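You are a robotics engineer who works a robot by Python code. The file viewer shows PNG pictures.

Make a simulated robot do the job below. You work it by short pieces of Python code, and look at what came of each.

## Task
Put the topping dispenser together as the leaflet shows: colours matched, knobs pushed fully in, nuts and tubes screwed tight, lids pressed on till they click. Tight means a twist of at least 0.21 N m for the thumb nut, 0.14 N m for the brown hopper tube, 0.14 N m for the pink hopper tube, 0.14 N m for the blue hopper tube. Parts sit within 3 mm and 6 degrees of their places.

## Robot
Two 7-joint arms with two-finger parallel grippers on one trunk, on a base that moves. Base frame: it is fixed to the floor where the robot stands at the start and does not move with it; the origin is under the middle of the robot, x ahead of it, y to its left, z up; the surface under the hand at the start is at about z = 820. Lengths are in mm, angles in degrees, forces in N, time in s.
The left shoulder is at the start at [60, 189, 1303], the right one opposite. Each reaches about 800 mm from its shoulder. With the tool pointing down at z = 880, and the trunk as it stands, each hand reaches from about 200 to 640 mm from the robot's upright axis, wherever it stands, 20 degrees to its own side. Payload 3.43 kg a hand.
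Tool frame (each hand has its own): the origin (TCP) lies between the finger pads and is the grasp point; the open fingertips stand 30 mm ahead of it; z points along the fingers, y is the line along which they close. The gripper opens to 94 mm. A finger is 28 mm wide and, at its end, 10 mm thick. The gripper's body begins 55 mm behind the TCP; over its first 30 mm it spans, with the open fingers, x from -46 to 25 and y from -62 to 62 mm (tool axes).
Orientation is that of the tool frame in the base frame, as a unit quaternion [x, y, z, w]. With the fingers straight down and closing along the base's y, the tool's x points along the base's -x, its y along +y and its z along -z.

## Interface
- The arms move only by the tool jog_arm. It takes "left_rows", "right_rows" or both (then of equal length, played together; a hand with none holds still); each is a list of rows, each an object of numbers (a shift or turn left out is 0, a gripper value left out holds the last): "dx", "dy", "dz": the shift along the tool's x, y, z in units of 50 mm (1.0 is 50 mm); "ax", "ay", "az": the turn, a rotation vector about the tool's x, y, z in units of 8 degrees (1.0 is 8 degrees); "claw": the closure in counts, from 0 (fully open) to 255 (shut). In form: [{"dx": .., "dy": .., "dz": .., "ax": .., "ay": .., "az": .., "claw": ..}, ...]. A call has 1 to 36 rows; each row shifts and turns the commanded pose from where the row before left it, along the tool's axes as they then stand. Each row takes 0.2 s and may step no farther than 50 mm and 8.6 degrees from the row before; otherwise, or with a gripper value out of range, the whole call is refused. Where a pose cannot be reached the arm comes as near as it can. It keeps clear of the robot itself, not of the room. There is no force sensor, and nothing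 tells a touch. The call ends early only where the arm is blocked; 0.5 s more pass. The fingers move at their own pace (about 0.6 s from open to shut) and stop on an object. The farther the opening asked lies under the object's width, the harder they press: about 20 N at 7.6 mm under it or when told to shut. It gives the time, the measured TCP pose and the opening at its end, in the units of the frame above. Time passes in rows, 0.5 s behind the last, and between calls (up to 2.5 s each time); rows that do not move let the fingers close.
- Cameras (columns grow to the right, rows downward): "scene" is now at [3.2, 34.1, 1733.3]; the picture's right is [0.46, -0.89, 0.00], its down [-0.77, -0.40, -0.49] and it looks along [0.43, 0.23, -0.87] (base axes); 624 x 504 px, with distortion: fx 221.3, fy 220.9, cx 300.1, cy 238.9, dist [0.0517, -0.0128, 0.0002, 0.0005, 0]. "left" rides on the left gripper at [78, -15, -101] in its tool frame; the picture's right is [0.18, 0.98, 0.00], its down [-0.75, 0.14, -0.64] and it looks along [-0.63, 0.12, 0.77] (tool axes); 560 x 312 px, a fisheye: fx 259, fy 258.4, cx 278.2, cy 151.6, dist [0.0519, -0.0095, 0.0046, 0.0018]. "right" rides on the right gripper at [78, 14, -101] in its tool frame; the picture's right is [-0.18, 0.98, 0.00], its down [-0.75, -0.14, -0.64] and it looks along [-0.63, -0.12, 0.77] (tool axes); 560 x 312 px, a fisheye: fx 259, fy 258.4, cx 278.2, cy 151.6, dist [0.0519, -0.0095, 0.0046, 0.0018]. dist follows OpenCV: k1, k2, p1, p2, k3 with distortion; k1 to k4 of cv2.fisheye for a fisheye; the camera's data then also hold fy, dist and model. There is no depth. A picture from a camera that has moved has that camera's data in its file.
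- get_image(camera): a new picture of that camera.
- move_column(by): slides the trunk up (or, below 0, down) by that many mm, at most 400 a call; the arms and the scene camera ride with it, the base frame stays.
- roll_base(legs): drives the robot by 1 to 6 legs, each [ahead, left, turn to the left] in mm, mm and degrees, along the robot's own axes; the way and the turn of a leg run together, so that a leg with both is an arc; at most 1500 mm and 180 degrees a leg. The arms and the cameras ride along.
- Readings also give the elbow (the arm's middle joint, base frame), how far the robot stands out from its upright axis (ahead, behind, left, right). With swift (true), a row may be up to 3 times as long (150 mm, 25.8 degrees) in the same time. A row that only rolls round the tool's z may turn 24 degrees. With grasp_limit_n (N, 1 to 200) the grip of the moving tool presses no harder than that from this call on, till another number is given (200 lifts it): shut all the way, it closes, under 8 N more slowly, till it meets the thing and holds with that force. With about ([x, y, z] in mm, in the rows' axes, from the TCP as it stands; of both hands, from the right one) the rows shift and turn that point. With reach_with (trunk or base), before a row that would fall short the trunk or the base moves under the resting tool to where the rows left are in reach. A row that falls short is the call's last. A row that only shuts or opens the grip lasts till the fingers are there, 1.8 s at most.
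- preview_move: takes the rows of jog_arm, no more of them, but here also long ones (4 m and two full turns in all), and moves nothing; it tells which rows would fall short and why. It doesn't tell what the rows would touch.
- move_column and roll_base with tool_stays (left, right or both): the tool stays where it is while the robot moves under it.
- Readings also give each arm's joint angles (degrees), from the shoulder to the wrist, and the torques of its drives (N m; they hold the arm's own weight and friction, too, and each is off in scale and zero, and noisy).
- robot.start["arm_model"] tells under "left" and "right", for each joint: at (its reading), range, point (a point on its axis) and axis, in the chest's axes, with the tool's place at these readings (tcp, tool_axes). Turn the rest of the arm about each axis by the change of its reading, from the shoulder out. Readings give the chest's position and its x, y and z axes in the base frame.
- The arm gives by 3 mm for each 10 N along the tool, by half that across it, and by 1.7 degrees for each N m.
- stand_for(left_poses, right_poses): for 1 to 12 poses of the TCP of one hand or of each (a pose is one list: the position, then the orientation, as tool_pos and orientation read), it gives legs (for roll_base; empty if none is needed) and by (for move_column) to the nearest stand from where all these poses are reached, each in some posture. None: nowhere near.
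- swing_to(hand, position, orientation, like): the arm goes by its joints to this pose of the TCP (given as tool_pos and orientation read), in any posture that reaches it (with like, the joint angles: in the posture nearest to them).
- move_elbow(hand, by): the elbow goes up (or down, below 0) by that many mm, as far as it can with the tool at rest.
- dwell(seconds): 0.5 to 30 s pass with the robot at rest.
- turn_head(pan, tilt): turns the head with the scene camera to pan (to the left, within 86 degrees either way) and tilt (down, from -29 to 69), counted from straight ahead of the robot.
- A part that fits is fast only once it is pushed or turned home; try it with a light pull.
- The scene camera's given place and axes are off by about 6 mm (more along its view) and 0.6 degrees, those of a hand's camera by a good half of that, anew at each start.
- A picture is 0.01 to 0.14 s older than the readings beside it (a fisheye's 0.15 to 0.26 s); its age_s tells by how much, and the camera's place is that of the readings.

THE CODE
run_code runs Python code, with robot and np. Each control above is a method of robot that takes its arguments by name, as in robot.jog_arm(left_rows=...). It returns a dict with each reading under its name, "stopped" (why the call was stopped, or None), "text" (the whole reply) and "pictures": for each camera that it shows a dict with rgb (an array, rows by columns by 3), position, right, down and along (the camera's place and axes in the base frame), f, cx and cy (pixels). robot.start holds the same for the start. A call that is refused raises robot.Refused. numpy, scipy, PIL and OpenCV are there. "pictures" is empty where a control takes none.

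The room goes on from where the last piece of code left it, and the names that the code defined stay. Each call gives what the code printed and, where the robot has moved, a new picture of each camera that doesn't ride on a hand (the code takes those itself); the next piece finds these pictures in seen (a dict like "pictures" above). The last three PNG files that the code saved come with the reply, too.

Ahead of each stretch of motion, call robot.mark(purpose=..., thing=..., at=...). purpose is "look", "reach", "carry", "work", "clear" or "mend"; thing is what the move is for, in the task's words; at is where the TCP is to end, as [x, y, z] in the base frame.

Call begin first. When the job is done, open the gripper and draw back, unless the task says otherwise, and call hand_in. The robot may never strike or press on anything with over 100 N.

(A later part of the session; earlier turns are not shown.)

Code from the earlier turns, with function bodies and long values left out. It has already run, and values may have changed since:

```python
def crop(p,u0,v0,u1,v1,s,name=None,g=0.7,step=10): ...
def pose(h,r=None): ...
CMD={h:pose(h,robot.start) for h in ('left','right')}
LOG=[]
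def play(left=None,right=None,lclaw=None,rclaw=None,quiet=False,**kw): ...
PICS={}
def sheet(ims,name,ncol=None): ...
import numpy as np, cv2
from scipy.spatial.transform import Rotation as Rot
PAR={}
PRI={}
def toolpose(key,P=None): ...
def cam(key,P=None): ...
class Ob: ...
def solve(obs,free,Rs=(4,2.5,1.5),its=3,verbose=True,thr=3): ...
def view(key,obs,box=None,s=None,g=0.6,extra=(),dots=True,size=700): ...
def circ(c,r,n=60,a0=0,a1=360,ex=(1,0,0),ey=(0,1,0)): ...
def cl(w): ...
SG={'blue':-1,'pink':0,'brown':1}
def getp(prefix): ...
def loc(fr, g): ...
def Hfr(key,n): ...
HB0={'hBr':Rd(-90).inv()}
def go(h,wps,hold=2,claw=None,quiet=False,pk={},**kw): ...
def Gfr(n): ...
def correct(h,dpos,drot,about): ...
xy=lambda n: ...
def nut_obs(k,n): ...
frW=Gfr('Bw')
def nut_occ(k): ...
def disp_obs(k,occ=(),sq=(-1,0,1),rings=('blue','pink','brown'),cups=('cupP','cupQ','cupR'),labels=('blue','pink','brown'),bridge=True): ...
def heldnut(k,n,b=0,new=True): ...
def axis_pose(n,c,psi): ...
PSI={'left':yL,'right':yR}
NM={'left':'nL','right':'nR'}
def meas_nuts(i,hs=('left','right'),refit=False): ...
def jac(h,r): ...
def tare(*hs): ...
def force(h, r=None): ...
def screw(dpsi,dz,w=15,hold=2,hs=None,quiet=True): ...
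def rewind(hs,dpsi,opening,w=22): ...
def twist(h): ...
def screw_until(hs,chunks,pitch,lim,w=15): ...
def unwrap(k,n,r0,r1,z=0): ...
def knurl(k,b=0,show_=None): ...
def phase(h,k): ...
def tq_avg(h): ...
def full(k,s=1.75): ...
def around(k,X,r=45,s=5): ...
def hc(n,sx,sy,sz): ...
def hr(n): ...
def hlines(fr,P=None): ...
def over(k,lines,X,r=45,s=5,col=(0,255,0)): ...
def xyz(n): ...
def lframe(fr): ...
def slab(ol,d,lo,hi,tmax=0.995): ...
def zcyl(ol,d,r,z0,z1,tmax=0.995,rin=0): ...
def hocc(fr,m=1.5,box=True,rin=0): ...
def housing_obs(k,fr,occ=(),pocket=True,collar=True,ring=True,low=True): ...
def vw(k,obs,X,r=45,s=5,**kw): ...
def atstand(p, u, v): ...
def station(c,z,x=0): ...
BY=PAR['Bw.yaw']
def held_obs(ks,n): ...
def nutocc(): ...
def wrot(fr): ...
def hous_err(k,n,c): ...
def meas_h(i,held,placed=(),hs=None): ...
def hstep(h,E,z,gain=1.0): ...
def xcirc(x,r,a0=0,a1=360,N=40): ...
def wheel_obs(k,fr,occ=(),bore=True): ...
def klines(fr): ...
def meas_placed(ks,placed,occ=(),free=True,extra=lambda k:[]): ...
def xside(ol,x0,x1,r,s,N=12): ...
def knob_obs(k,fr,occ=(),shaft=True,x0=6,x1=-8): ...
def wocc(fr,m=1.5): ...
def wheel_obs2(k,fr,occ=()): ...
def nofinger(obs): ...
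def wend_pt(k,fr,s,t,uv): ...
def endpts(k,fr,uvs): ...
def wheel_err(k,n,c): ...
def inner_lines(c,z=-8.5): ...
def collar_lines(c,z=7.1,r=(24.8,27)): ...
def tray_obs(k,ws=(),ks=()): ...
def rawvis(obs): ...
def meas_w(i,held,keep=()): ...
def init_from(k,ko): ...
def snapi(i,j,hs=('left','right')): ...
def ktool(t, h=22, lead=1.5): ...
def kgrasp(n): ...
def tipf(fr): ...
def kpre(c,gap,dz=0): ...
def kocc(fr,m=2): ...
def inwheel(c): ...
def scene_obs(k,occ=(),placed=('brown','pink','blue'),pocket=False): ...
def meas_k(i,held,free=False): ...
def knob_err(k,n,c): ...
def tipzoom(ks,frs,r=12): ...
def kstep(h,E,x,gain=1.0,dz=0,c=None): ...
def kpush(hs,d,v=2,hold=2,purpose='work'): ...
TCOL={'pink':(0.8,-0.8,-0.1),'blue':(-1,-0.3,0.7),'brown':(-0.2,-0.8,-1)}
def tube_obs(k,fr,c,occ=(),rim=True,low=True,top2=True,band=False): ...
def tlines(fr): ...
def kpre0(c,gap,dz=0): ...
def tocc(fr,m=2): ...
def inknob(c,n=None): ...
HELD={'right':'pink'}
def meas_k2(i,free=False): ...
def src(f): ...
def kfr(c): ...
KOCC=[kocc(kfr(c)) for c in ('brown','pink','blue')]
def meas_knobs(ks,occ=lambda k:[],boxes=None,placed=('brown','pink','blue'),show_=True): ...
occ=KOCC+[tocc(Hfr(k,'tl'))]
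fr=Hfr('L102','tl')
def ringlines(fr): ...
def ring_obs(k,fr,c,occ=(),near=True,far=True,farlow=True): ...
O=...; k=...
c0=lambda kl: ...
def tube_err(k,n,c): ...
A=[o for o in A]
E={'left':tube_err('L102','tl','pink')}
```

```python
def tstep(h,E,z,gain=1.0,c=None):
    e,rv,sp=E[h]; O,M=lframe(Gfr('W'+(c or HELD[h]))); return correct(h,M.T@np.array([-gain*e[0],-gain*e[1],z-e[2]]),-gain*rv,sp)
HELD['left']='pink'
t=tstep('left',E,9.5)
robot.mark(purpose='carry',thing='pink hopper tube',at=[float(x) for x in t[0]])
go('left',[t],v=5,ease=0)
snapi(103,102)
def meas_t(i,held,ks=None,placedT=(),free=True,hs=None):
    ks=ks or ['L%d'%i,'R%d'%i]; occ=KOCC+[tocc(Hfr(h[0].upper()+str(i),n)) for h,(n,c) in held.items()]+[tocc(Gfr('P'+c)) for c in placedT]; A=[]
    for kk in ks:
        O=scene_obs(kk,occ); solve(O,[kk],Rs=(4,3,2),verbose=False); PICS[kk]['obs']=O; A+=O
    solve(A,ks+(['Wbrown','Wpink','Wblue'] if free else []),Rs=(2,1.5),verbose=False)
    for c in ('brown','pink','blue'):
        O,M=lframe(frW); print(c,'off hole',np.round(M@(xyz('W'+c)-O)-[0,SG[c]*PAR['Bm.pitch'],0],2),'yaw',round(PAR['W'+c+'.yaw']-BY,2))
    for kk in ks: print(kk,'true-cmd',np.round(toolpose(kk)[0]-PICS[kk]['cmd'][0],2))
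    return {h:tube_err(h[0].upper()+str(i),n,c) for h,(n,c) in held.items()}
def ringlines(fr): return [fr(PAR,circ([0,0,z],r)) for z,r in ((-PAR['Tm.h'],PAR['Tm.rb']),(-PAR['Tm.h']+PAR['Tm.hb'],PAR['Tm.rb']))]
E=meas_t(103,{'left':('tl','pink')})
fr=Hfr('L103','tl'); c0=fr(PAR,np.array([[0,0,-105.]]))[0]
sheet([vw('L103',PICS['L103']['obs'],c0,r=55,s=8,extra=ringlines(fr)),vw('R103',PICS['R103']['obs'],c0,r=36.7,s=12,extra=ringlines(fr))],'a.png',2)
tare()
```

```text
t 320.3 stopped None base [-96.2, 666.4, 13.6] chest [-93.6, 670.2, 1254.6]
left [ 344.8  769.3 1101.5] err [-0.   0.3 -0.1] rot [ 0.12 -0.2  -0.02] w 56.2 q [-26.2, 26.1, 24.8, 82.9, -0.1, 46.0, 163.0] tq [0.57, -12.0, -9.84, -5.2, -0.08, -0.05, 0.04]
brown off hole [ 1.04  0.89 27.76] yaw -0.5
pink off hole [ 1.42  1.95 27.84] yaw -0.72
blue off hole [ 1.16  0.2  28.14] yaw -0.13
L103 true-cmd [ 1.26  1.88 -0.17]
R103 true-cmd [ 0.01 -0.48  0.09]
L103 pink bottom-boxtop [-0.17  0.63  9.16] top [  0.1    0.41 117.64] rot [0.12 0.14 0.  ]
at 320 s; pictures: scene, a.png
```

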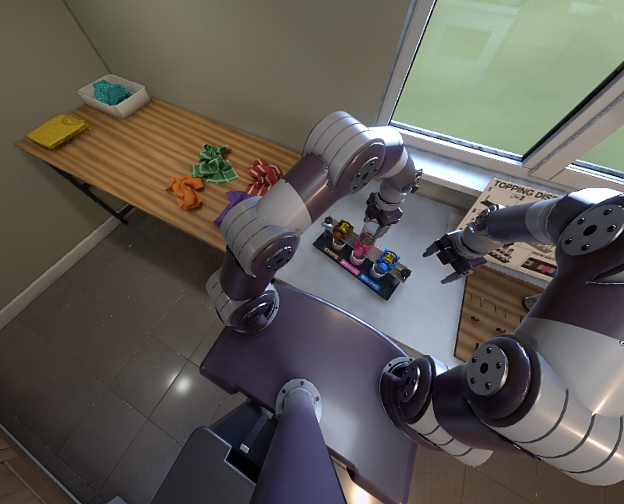

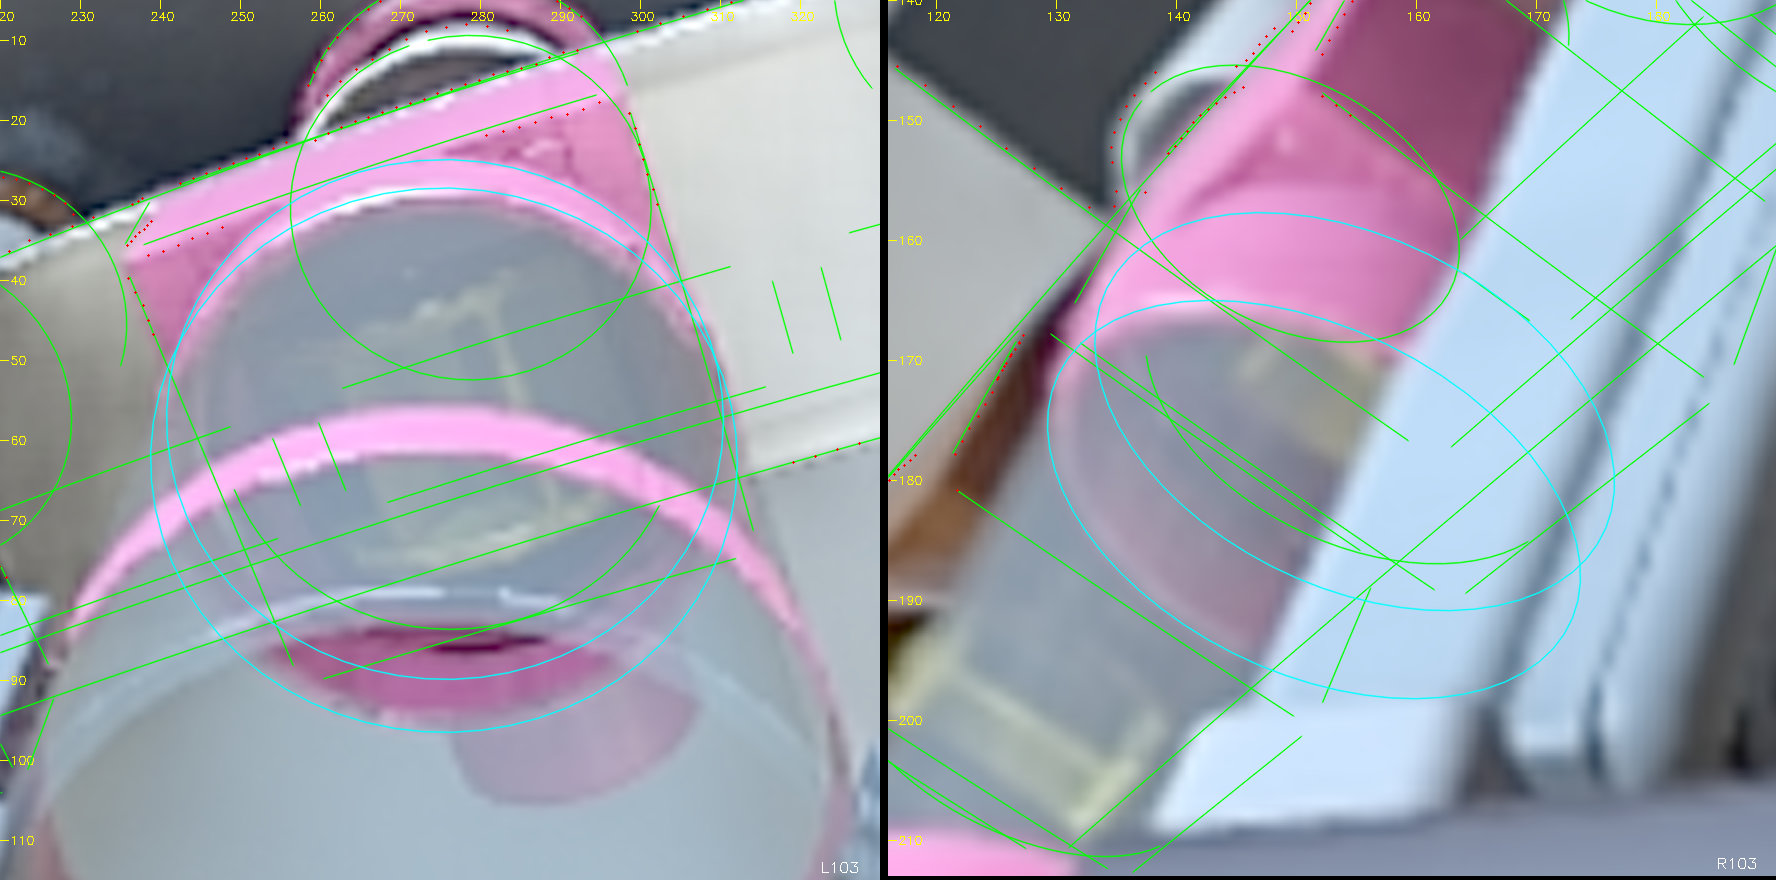

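```python
t=tstep('left',E,4.5)
robot.mark(purpose='carry',thing='pink hopper tube',at=[float(x) for x in t[0]])
go('left',[t],v=2.5,ease=0)
force('left')
snapi(104,103)
E=meas_t(104,{'left':('tl','pink')})
fr=Hfr('L104','tl'); c0=fr(PAR,np.array([[0,0,-105.]]))[0]
sheet([vw('L104',[],c0,r=55,s=8,extra=ringlines(fr)),vw('R104',[],c0,r=36.7,s=12,extra=ringlines(fr))],'a.png',2)
```

```text
t 321.2 stopped None base [-96.2, 666.4, 13.6] chest [-95.1, 669.7, 1255.0]
left [ 344.4  769.  1100.3] err [-0.3  0.4  3.3] rot [ 0.38  0.03 -0.02] w 56.2 q [-26.4, 26.5, 24.9, 82.7, -0.3, 45.8, 163.3] tq [0.04, -9.87, -7.49, -3.56, -0.1, -0.4, 0.1]
left F [ 0.1 -0.7 -7.1] M [ 0.1  -0.25  0.04] tq7 0.1 q7 163.3
brown off hole [ 1.06  0.97 27.83] yaw -0.61
pink off hole [ 1.26  1.78 27.8 ] yaw -1.13
blue off hole [ 1.1   0.16 28.14] yaw -0.06
L104 true-cmd [1.11 1.29 3.07]
R104 true-cmd [-0.55 -0.66  0.31]
L104 pink bottom-boxtop [-0.2  -0.06  7.79] top [  0.01  -0.41 116.26] rot [0.18 0.11 0.  ]
at 321 s; pictures: scene, a.png
```

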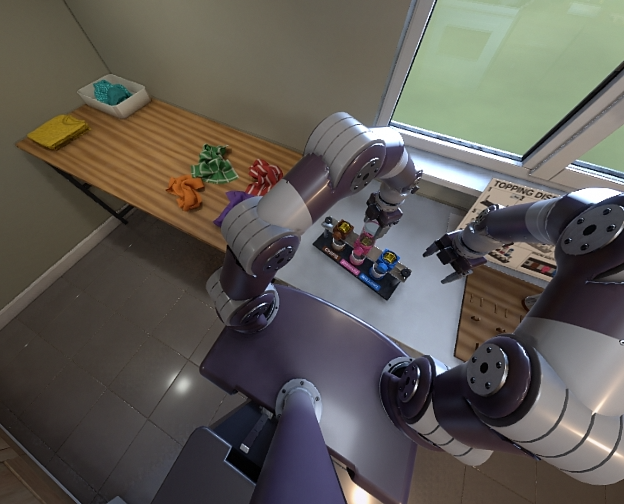

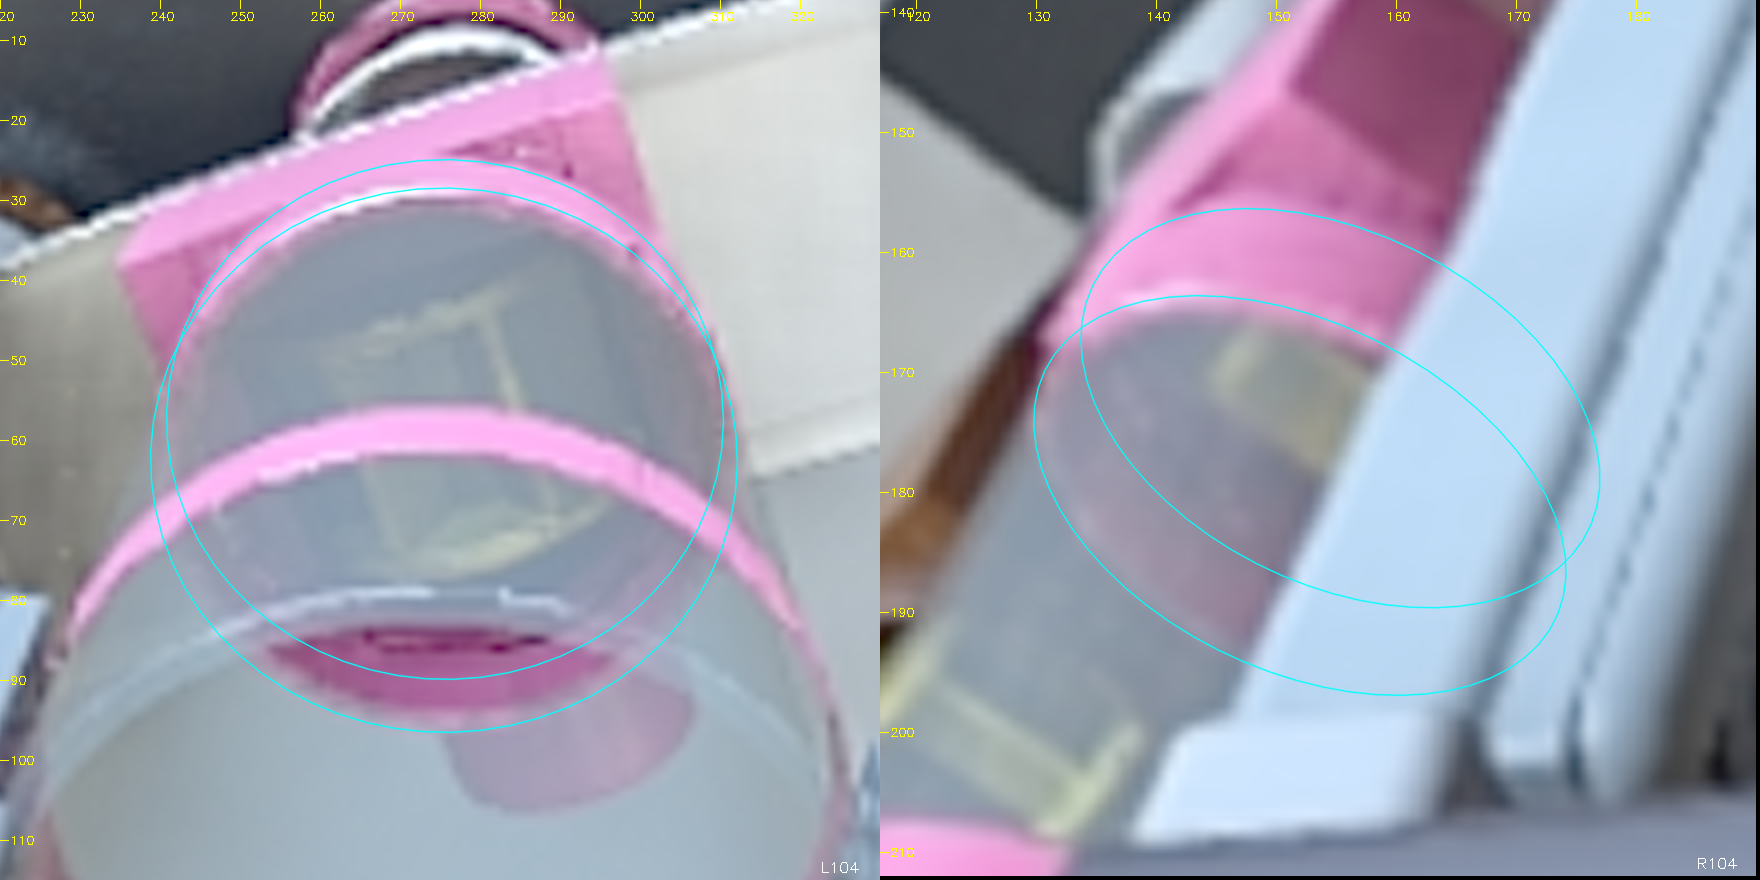

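```python
ims=[]
for k in ('L102','L103','L104'):
    ims.append(crop(PICS[k],235,70,320,105,11,g=0.8)); ims.append(crop(PICS[k],232,10,317,45,11,g=1.3))
sheet(ims,'a.png',2)
ims=[crop(PICS[k],120,135,180,185,10,g=1.6) for k in ('R102','R103','R104')]
sheet(ims,'b.png',3)
def yawof(q): 
    x=Rot.from_quat(q).apply([-1,0,0]); return np.degrees(np.arctan2(x[1],x[0]))
print([k for k in LOG[0]])
for l in LOG:
    p=np.array(l['left_tool_pos'])
    if abs(p[0]-346)<8 and 900<p[1]<960 and p[2]<1010: print(round(l.get('time',0),1),np.round(p,1),round(yawof(l['left_orientation'])),l['left_gripper_width'],l['left_joint torques'][6],np.round(l['right_tool_pos'],1),l['right_joint torques'][6])
```

```text
['stopped', 'text', 'time', 'left_tool_pos', 'left_orientation', 'left_gripper_width', 'left_joint angles', 'left_joint torques', 'left_elbow', 'right_tool_pos', 'right_orientation', 'right_gripper_width', 'right_joint angles', 'right_joint torques', 'right_elbow', "left joints allow a turn about the tool's z of", 'trunk travel left (down, up)', 'robot x, y, heading', 'stands out', 'chest position', 'chest axes', 'head pan, tilt']
104.8 [345.  932.9 997.6] 172 28.5 0.05 [342.6 601.1 999.2] -0.01
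105.8 [346.4 934.8 993. ] 172 28.5 0.1 [343.9 602.7 993.7] 0.06
106.9 [345.9 933.6 991.8] 172 28.6 0.08 [344.  602.8 990.3] -0.04
109.4 [346.2 933.6 991.3] 42 28.6 0.03 [343.5 602.6 989.9] 0.09
112.7 [345.9 932.7 988.9] -153 28.6 0.11 [343.7 601.7 989. ] 0.05
117.9 [344.9 932.4 988.4] 172 29.1 0.05 [342.9 603.1 987.1] -0.03
120.8 [345.3 933.1 987.4] 12 29.1 0.1 [342.8 602.9 986.6] -0.02
122.6 [345.3 933.1 987.2] -71 29.1 0.02 [342.6 602.6 986.4] -0.06
124.4 [345.2 933.1 986.9] -153 29.1 0.08 [342.4 602.6 986.1] 0.03
129.1 [345.3 932.1 987.1] 173 29.1 0.06 [342.9 602.9 986.6] 0.02
130.9 [345.  931.9 986.9] 107 29.0 0.12 [342.6 602.4 986.4] 0.03
132.4 [346.1 932.6 987.3] 42 29.0 0.05 [343.  602.3 986.7] 0.07
134.0 [346.1 932.9 987. ] -23 28.8 0.05 [342.9 602.7 986.4] 0.04
135.5 [346.3 933.  986.8] -88 28.8 0.05 [342.4 602.6 986.2] 0.06
137.0 [346.1 932.4 984.4] -153 28.8 0.04 [342.7 602.4 985.9] 0.07
142.0 [346.1 932.1 984.6] 172 27.9 0.08 [343.8 602.4 985.9] 0.06
143.8 [345.8 931.9 984.3] 90 27.8 0.07 [343.4 602.  985.6] -0.02
145.6 [344.7 932.8 986.5] 10 27.8 0.08 [342.4 602.3 984.7] 0.02
147.5 [345.  933.2 986.2] -72 27.8 0.11 [342.6 602.8 984.4] 0.13
149.8 [346.1 932.9 984. ] -153 27.8 0.14 [343.7 603.7 984.7] 0.01
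155.3 [345.6 932.  987.1] 178 29.0 0.03 [344.2 602.6 987. ] 0.06
157.1 [346.1 931.2 986.7] 95 28.7 0.07 [344.  602.2 986.7] 0.0
159.0 [345.9 931.6 984.7] 13 27.5 -0.1 [342.3 601.4 985.3] 0.38
160.8 [345.2 932.5 983.6] -70 29.5 -0.06 [342.3 601.3 985.2] 0.16
162.6 [346.4 933.2 983.7] -152 29.4 0.0 [342.3 601.4 985.2] 0.08
163.3 [346.4 933.1 983.6] -155 29.5 -0.13 [342.3 601.4 985.2] -0.11
163.8 [346.3 933.  983.5] -156 29.5 -0.05 [342.3 601.4 985.2] -0.08
164.6 [346.1 933.  983.5] -159 29.3 -0.09 [342.3 601.4 985.2] -0.04
165.3 [345.9 932.9 983.5] -161 29.3 -0.03 [342.3 601.4 985.2] 0.01
168.5 [346.8 931.4 985.6] 24 28.5 0.13 [342.3 601.4 985.1] -0.01
169.2 [346.7 931.3 985.7] 18 28.8 -0.09 [342.3 601.4 985.1] -0.13
169.9 [346.4 931.1 985.7] 13 28.3 -0.01 [342.3 601.4 985.1] 0.26
170.7 [346.5 931.1 985.5] 8 27.3 -0.01 [342.3 601.4 985.1] -0.03
171.3 [346.3 931.2 985.5] 4 27.3 -0.31 [342.3 601.4 985.1] 0.16
172.4 [347.  933.  985.1] 2 50.3 0.09 [343.1 602.7 984.1] 0.02
at 321 s; pictures: a.png, b.png
```

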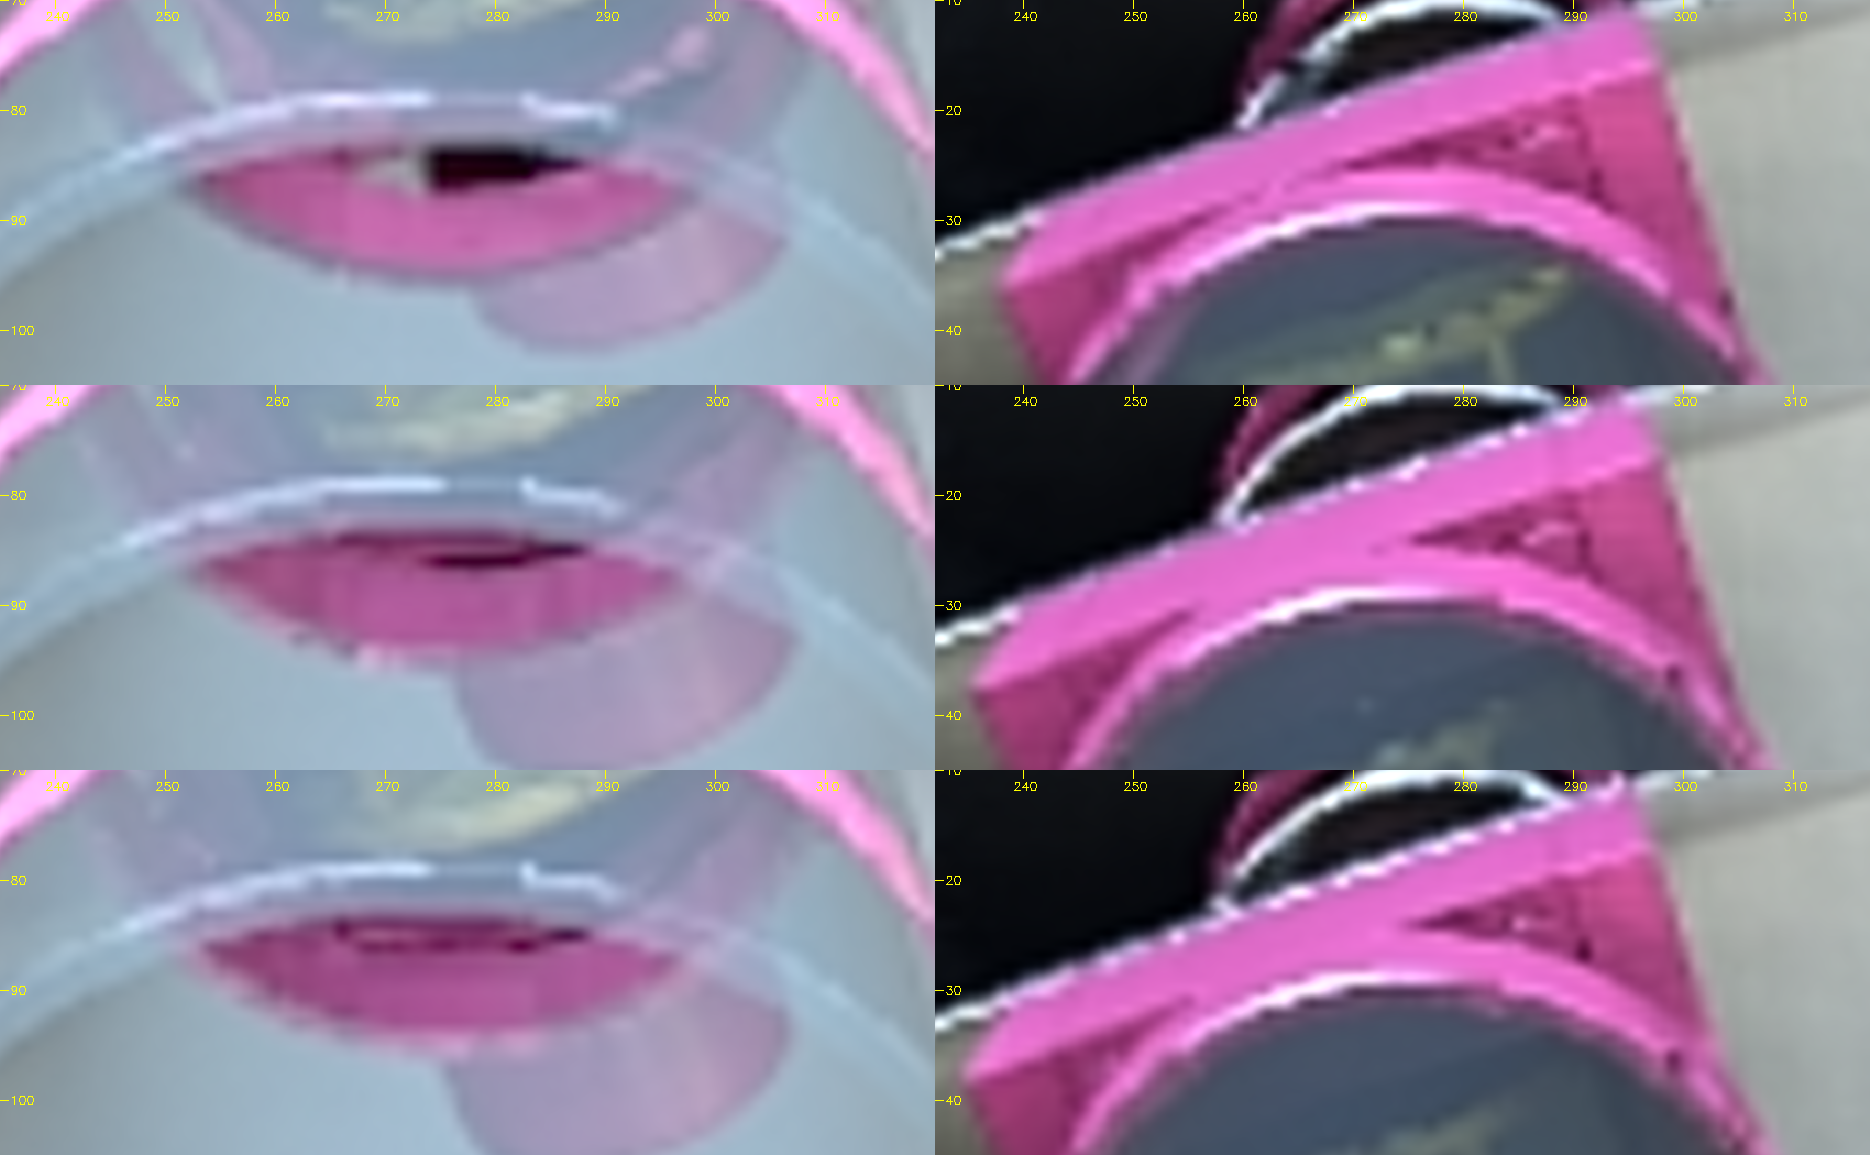

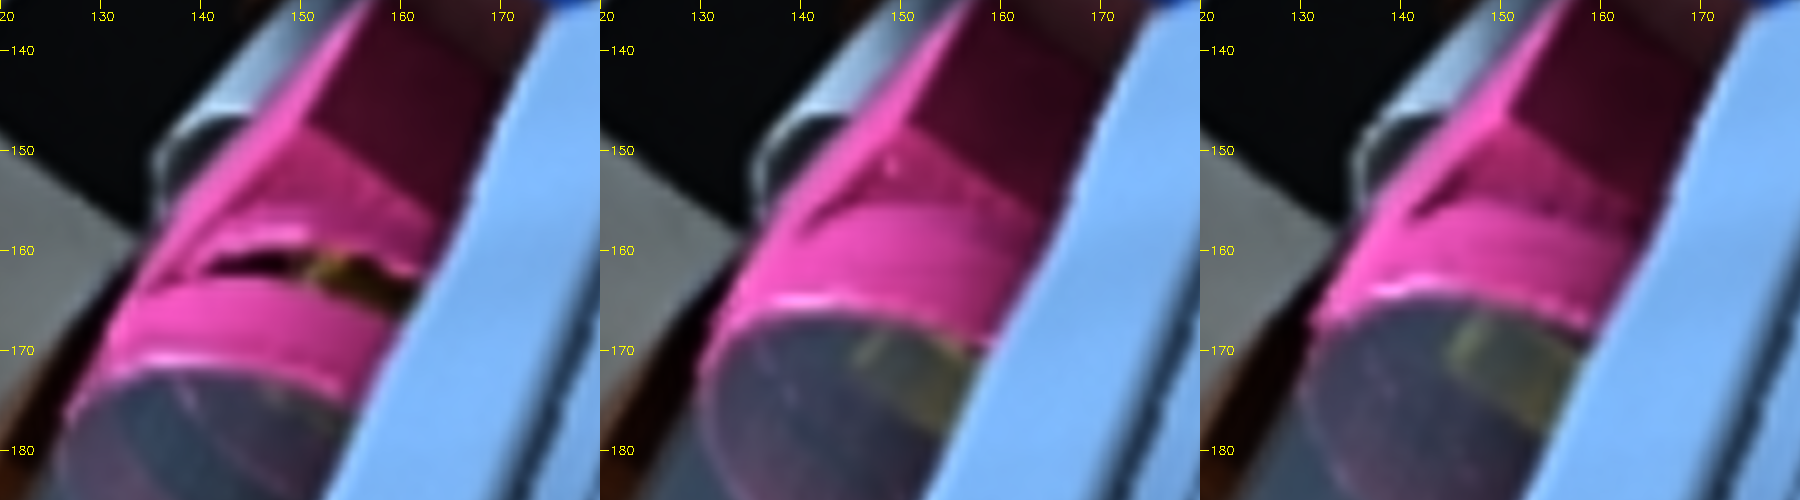

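```python
def spin_poses(h,dpsi,dz,w=15,start=None,n=None,dxy=(0,0)):
    p,R=start or CMD[h]; nm=NM[h]; c=p+R.apply(xyz(nm)); a=(R*Rot.from_rotvec(np.radians([PAR[nm+'.a'],PAR[nm+'.b'],0]))*HB0[nm]).apply([0,0,1])
    n=n or int(np.ceil(abs(dpsi)/w))+1; wt=np.ones(n); wt[0]=wt[-1]=0.5; s=np.cumsum(wt)/wt.sum(); out=[]
    for t in s:
        Q=Rot.from_rotvec(a*np.radians(dpsi*t)); out.append((c+Q.apply(p-c)+np.array([dxy[0],dxy[1],dz])*t,Q*R))
    return out
def spin(d,dz,w=15,hold=1,dxy={},**kw):
    n=int(np.ceil(max(abs(x) for x in d.values())/w))+1
    P={h:spin_poses(h,d[h],dz[h],n=n,dxy=dxy.get(h,(0,0))) for h in d}
    for h in d: P[h]+=[P[h][-1]]*hold; PSI[h]+=d[h]
    r=play(**P,swift=True,quiet=True,**kw)
    for h in d:
        p,R=pose(h); print(h,'psi %.0f'%PSI[h],'z %.1f'%p[2],'err',np.round(p-CMD[h][0],1),'rot',np.round(np.degrees((R*CMD[h][1].inv()).as_rotvec()),2),'w',r[h+'_gripper_width'],'twist %.2f'%twist(h),end=' '); force(h)
    return r
print(np.round((CMD['left'][1]*Rot.from_rotvec(np.radians([PAR['tl.a'],PAR['tl.b'],0]))*HB0['tl']).apply([0,0,1]),4))
robot.mark(purpose='work',thing='pink hopper tube',at=[float(x) for x in CMD['left'][0]])
r=spin({'left':-90},{'left':0},grasp_limit_n=11)
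snapi(105,104)
E=meas_t(105,{'left':('tl','pink')})
fr=Hfr('L105','tl'); c0=fr(PAR,np.array([[0,0,-105.]]))[0]
sheet([vw('L105',[],c0,r=55,s=8,extra=ringlines(fr)),vw('R105',[],c0,r=36.7,s=12,extra=ringlines(fr))],'a.png',2)
```

```text
[0. 0. 1.]
left psi 60 z 1099.6 err [-0.5  1.6  2.6] rot [ 0.02 -0.17  0.41] w 56.7 twist 0.04 left F [-0.5 -1.6 -5. ] M [ 0.1  -0.13 -0.02] tq7 0.03 q7 72.9
brown off hole [-0.11  0.03 27.97] yaw -0.14
pink off hole [ 1.27  1.67 28.12] yaw -3.22
blue off hole [ 1.02  0.63 27.84] yaw -0.29
L105 true-cmd [1.68 0.92 3.73]
R105 true-cmd [-0.52  0.    0.12]
L105 pink bottom-boxtop [ 0.78 -1.06  8.13] top [  0.5   -0.68 116.6 ] rot [-0.2  -0.15  0.  ]
at 323 s; pictures: scene, a.png
```

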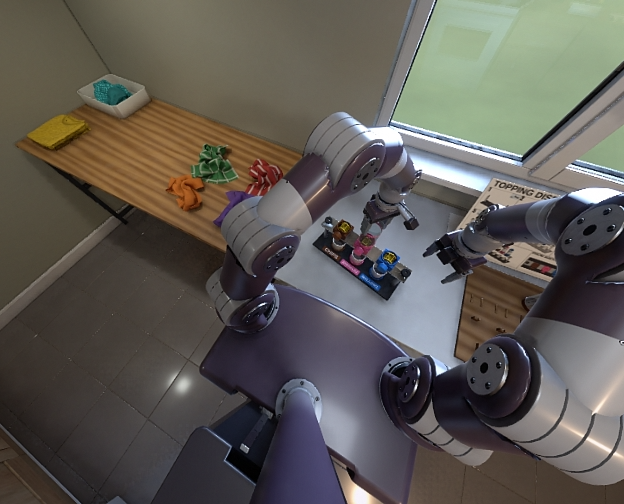

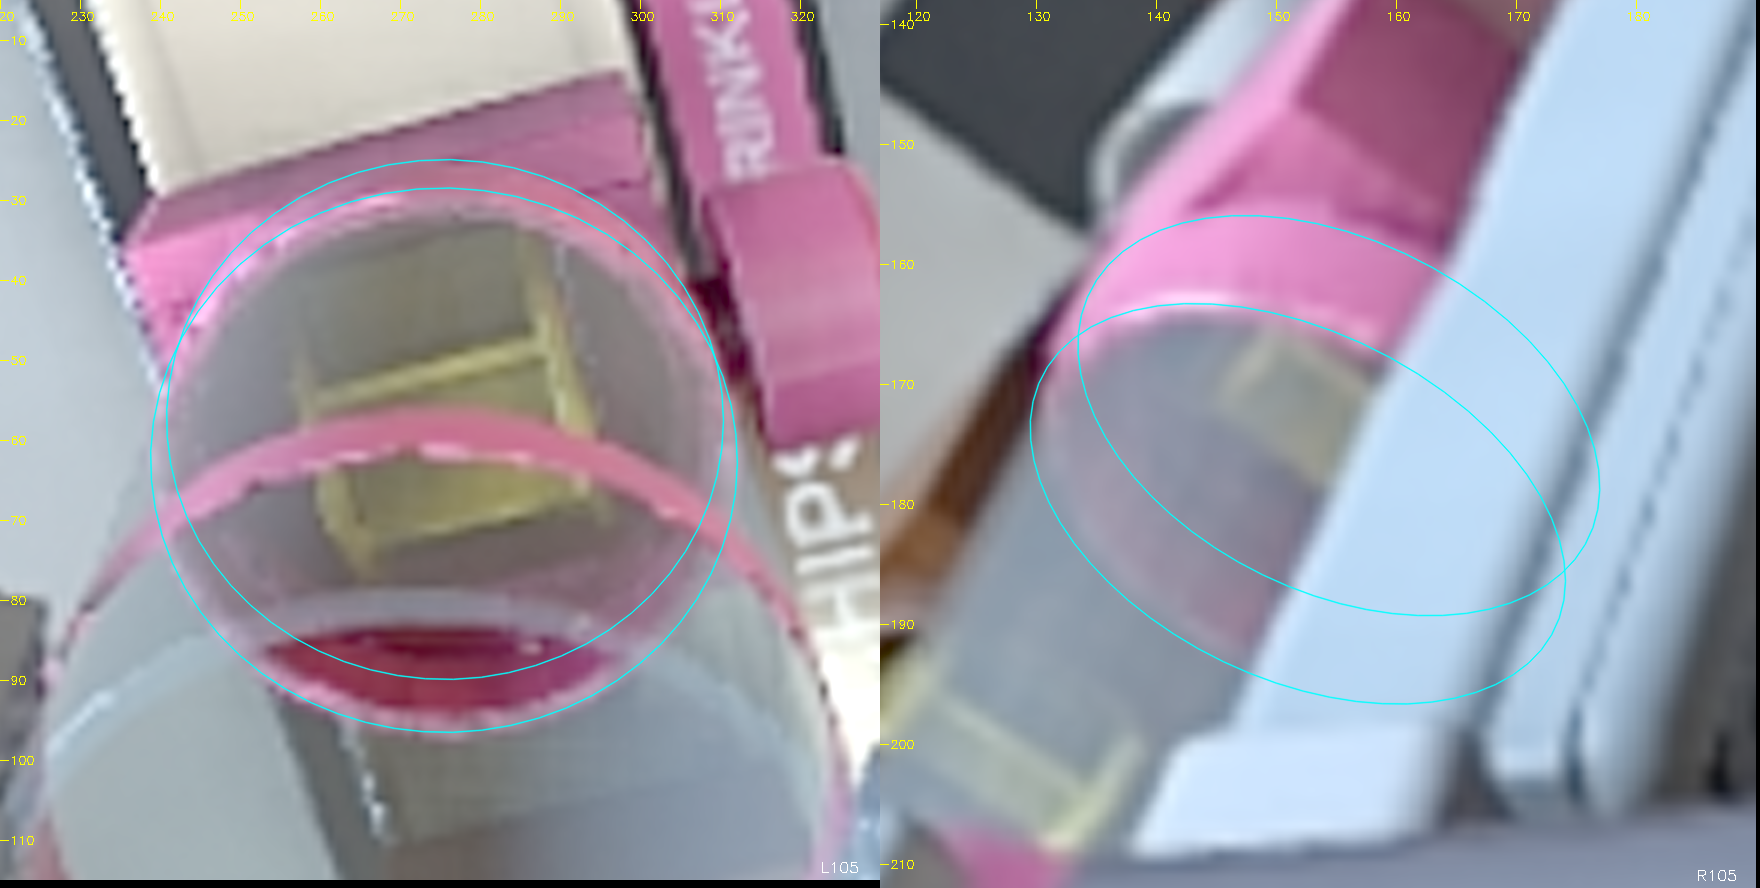

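```python
r=spin({'left':-238},{'left':-1.6},w=18,dxy={'left':(0,0.5)})
snapi(106,105)
E=meas_t(106,{'left':('tl','pink')})
fr=Hfr('L106','tl'); c0=fr(PAR,np.array([[0,0,-105.]]))[0]
sheet([vw('L106',[],c0,r=55,s=8,extra=ringlines(fr)),vw('R106',[],c0,r=36.7,s=12,extra=ringlines(fr))],'a.png',2)
```

```text
left psi -178 z 1096.5 err [-0.3  1.3  1.1] rot [-0.37 -0.19  0.06] w 56.7 twist 0.01 left F [-0.5  0.6 -2.7] M [ 0.07 -0.15  0.  ] tq7 0.05 q7 -165.6
brown off hole [ 0.74  1.06 27.59] yaw -0.27
pink off hole [ 1.03  1.22 27.79] yaw -2.12
blue off hole [ 1.2   0.26 28.13] yaw -0.03
L106 true-cmd [1.07 1.79 1.29]
R106 true-cmd [-0.07 -0.71  0.25]
L106 pink bottom-boxtop [0.44 0.55 4.41] top [  0.17   1.11 112.89] rot [-0.3  -0.14  0.  ]
at 326 s; pictures: scene, a.png
```

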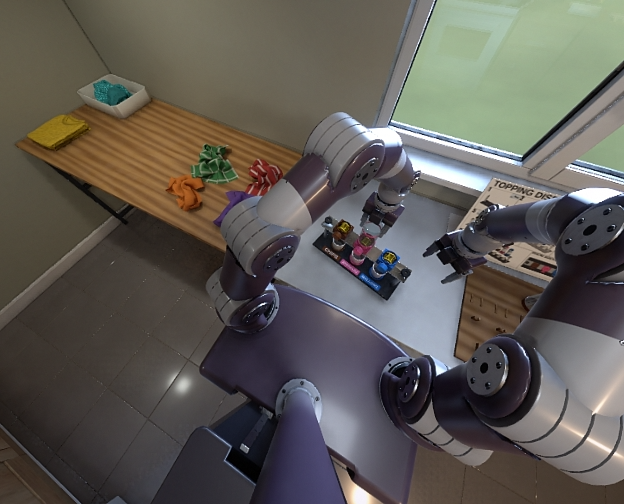

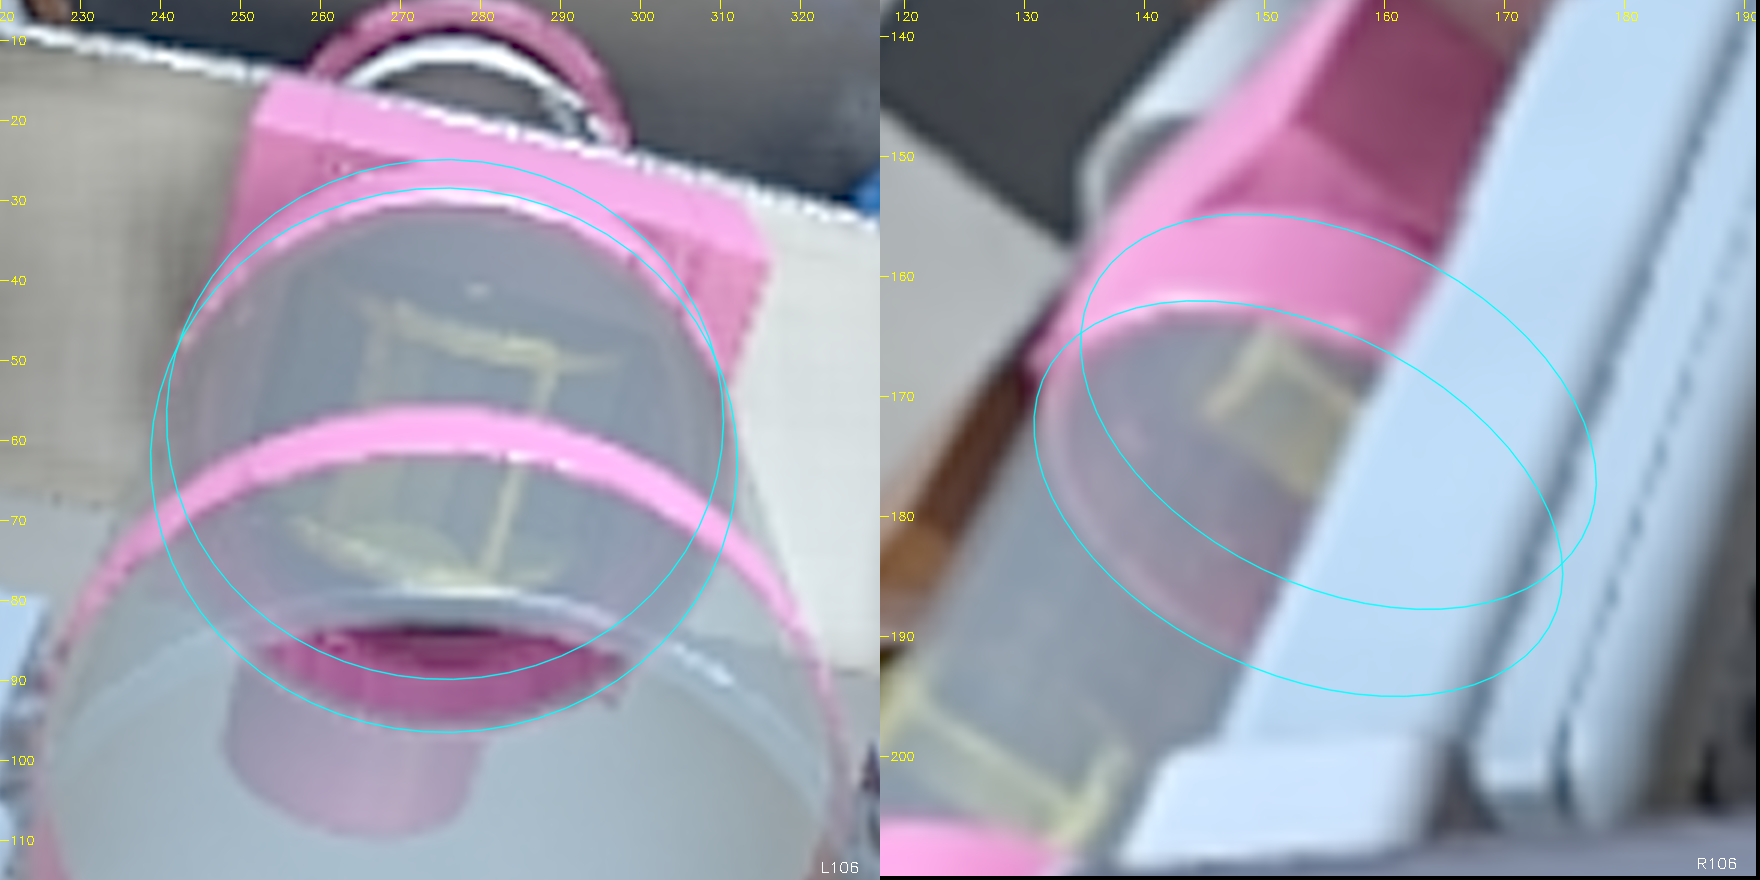

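```python
def rew(d,opening=70,w=23,dz={},dxy={}):
    n=int(np.ceil(max(abs(x) for x in d.values())/w))+1; a={}
    for h in d:
        ps=spin_poses(h,d[h],dz.get(h,0),n=n,dxy=dxy.get(h,(0,0))); PSI[h]+=d[h]
        a[h]=[CMD[h]]+ps+[ps[-1]]*2; a[h[0]+'claw']=[cl(opening)]+[None]*(n+1)+[255]
    return play(**a,swift=True)
robot.mark(purpose='work',thing='pink hopper tube',at=[float(x) for x in CMD['left'][0]])
r=rew({'left':330},dxy={'left':(0,-0.3)})
force('left')
r=spin({'left':-200},{'left':-3.0},w=18)
snapi(107,106)
E=meas_t(107,{'left':('tl','pink')})
fr=Hfr('L107','tl'); c0=fr(PAR,np.array([[0,0,-105.]]))[0]
sheet([vw('L107',[],c0,r=55,s=8,extra=ringlines(fr)),vw('R107',[],c0,r=36.7,s=12,extra=ringlines(fr))],'a.png',2)
```

```text
t 331.2 stopped None base [-96.2, 666.4, 13.6] chest [-94.7, 669.6, 1254.9]
left [ 345.4  770.  1094.6] err [ 0.7  1.2 -0.8] rot [ 0.1  -0.14  0.09] w 56.8 q [-26.2, 26.6, 25.4, 82.5, 0.2, 45.2, 164.8] tq [0.63, -10.86, -8.89, -4.63, -0.2, -0.22, 0.08]
left F [ 0.6  0.3 -3.2] M [ 0.07 -0.07  0.03] tq7 0.08 q7 164.8
left psi -48 z 1093.9 err [0.6 0.5 1.5] rot [-0.15  0.21  0.35] w 56.8 twist 0.14 left F [ 1.4  0.4 -5.5] M [ 0.05 -0.06 -0.12] tq7 -0.07 q7 -35.4
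brown off hole [ 0.58 -1.17 28.08] yaw -1.0
pink off hole [ 0.2  -0.17 27.84] yaw -2.68
blue off hole [ 1.33 -0.01 28.32] yaw 0.37
L107 true-cmd [ 2.32 -0.18  1.5 ]
R107 true-cmd [-0.48 -0.53 -0.18]
L107 pink bottom-boxtop [ 1.77 -0.64  1.58] top [  2.15   0.27 110.05] rot [-0.48  0.2   0.  ]
at 334 s; pictures: scene, a.png
```

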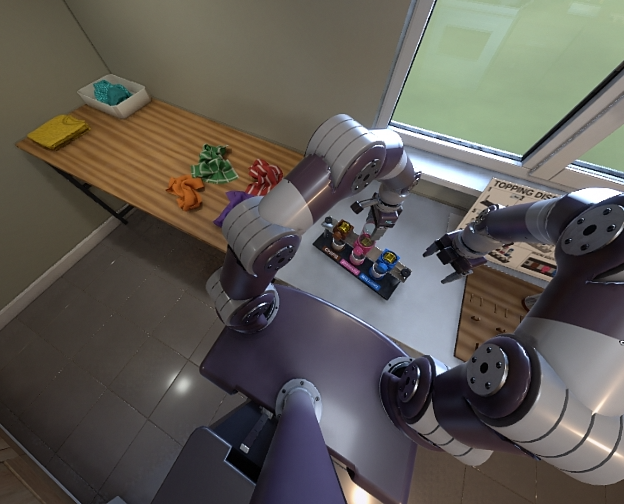

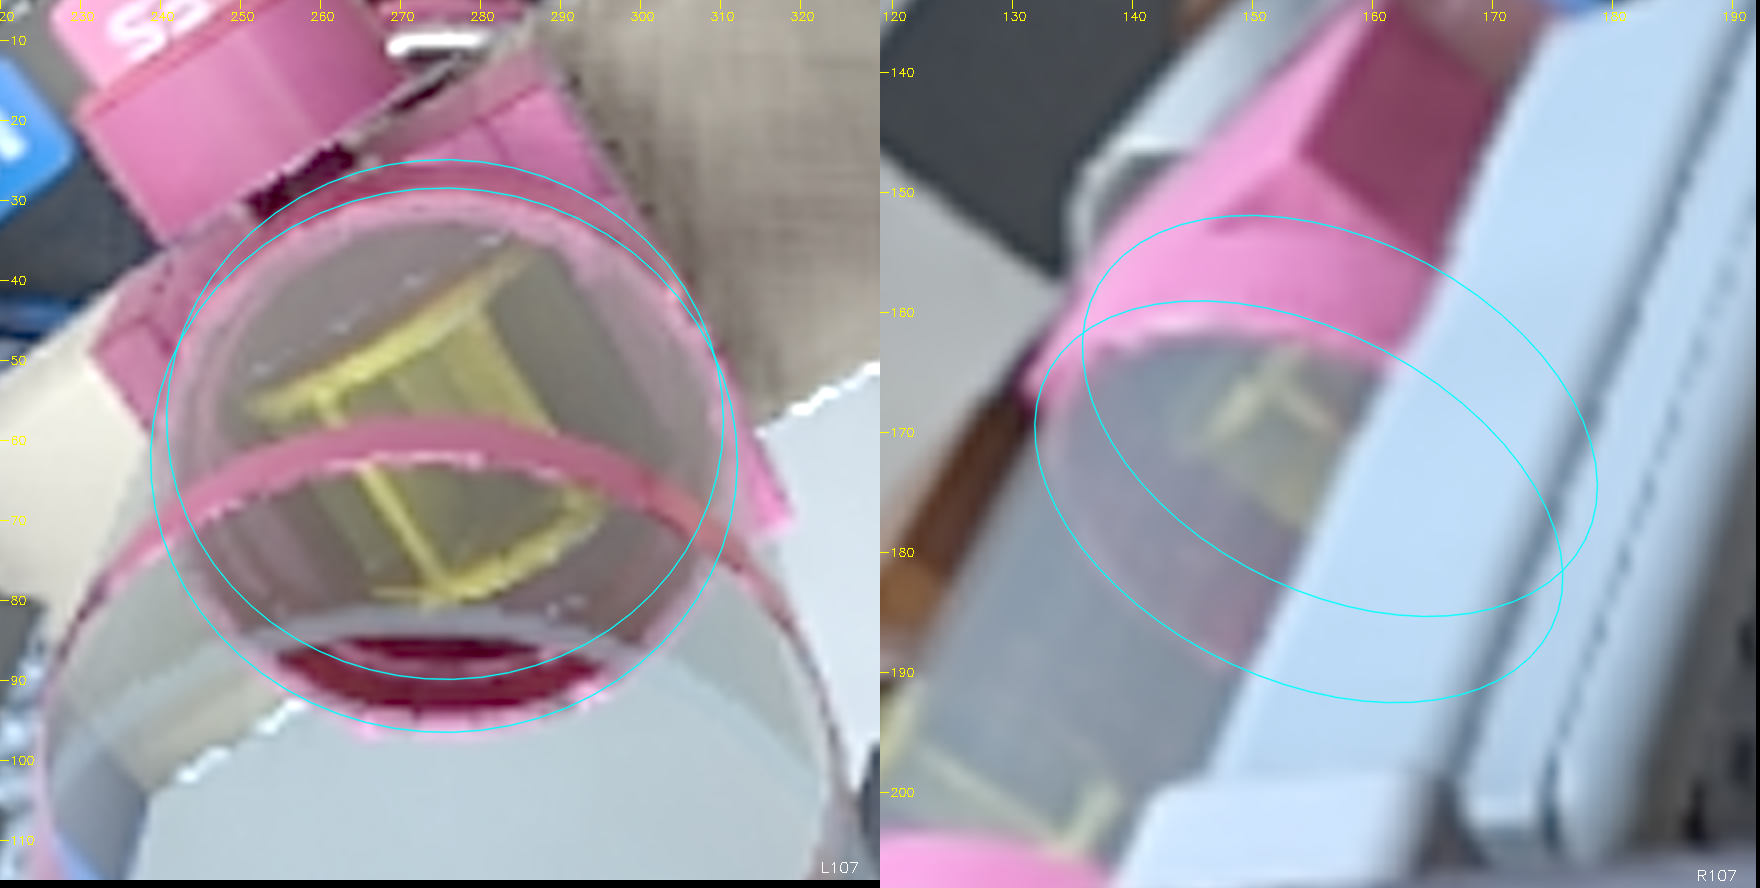

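```python
for n,v,s in (('Tm.zb0',-24,4),('Tm.zb1',-31,4),('Tm.rband',29.5,0.5)): PAR[n]=v; PRI[n]=(v,s)
def band_obs(k,fr,c,occ=(),far=True,m=12):
    O,M=lframe(fr); ol=M@(cam(k)['position']-O); az=np.degrees(np.arctan2(ol[1],ol[0])); rho=np.hypot(ol[0],ol[1]); ha=np.degrees(np.arccos(min(1,30/rho))); out=[]
    for z in ('Tm.zb0','Tm.zb1'):
        out.append(Ob(k,loc(fr,lambda P,z=z:circ([0,0,P[z]],P['Tm.rband'],30,az-ha+m,az+ha-m)),'bn'+z[-1],occ=occ,R=2))
        if far: out.append(Ob(k,loc(fr,lambda P,z=z:circ([0,0,P[z]],P['Tm.rband'],30,az+120,az+240)),'bf'+z[-1],occ=occ,R=2))
    return out
fr=Hfr('L101','tl')
ims=[over('L101',[fr(PAR,circ([0,0,z],29.5)) for z in (-24,-31)],fr(PAR,np.array([[0,0,-27.]]))[0],r=70,s=6)]
ims+=[over('R101',[fr(PAR,circ([0,0,z],29.5)) for z in (-24,-31)],fr(PAR,np.array([[0,0,-27.]]))[0],r=70,s=6)]
sheet(ims,'a.png',2)
sheet([crop(PICS[k],85,135,185,265,4.5,g=1.0) for k in ('R104','R105','R106','R107')],'b.png',4)
```

```text
at 334 s; pictures: a.png, b.png
```

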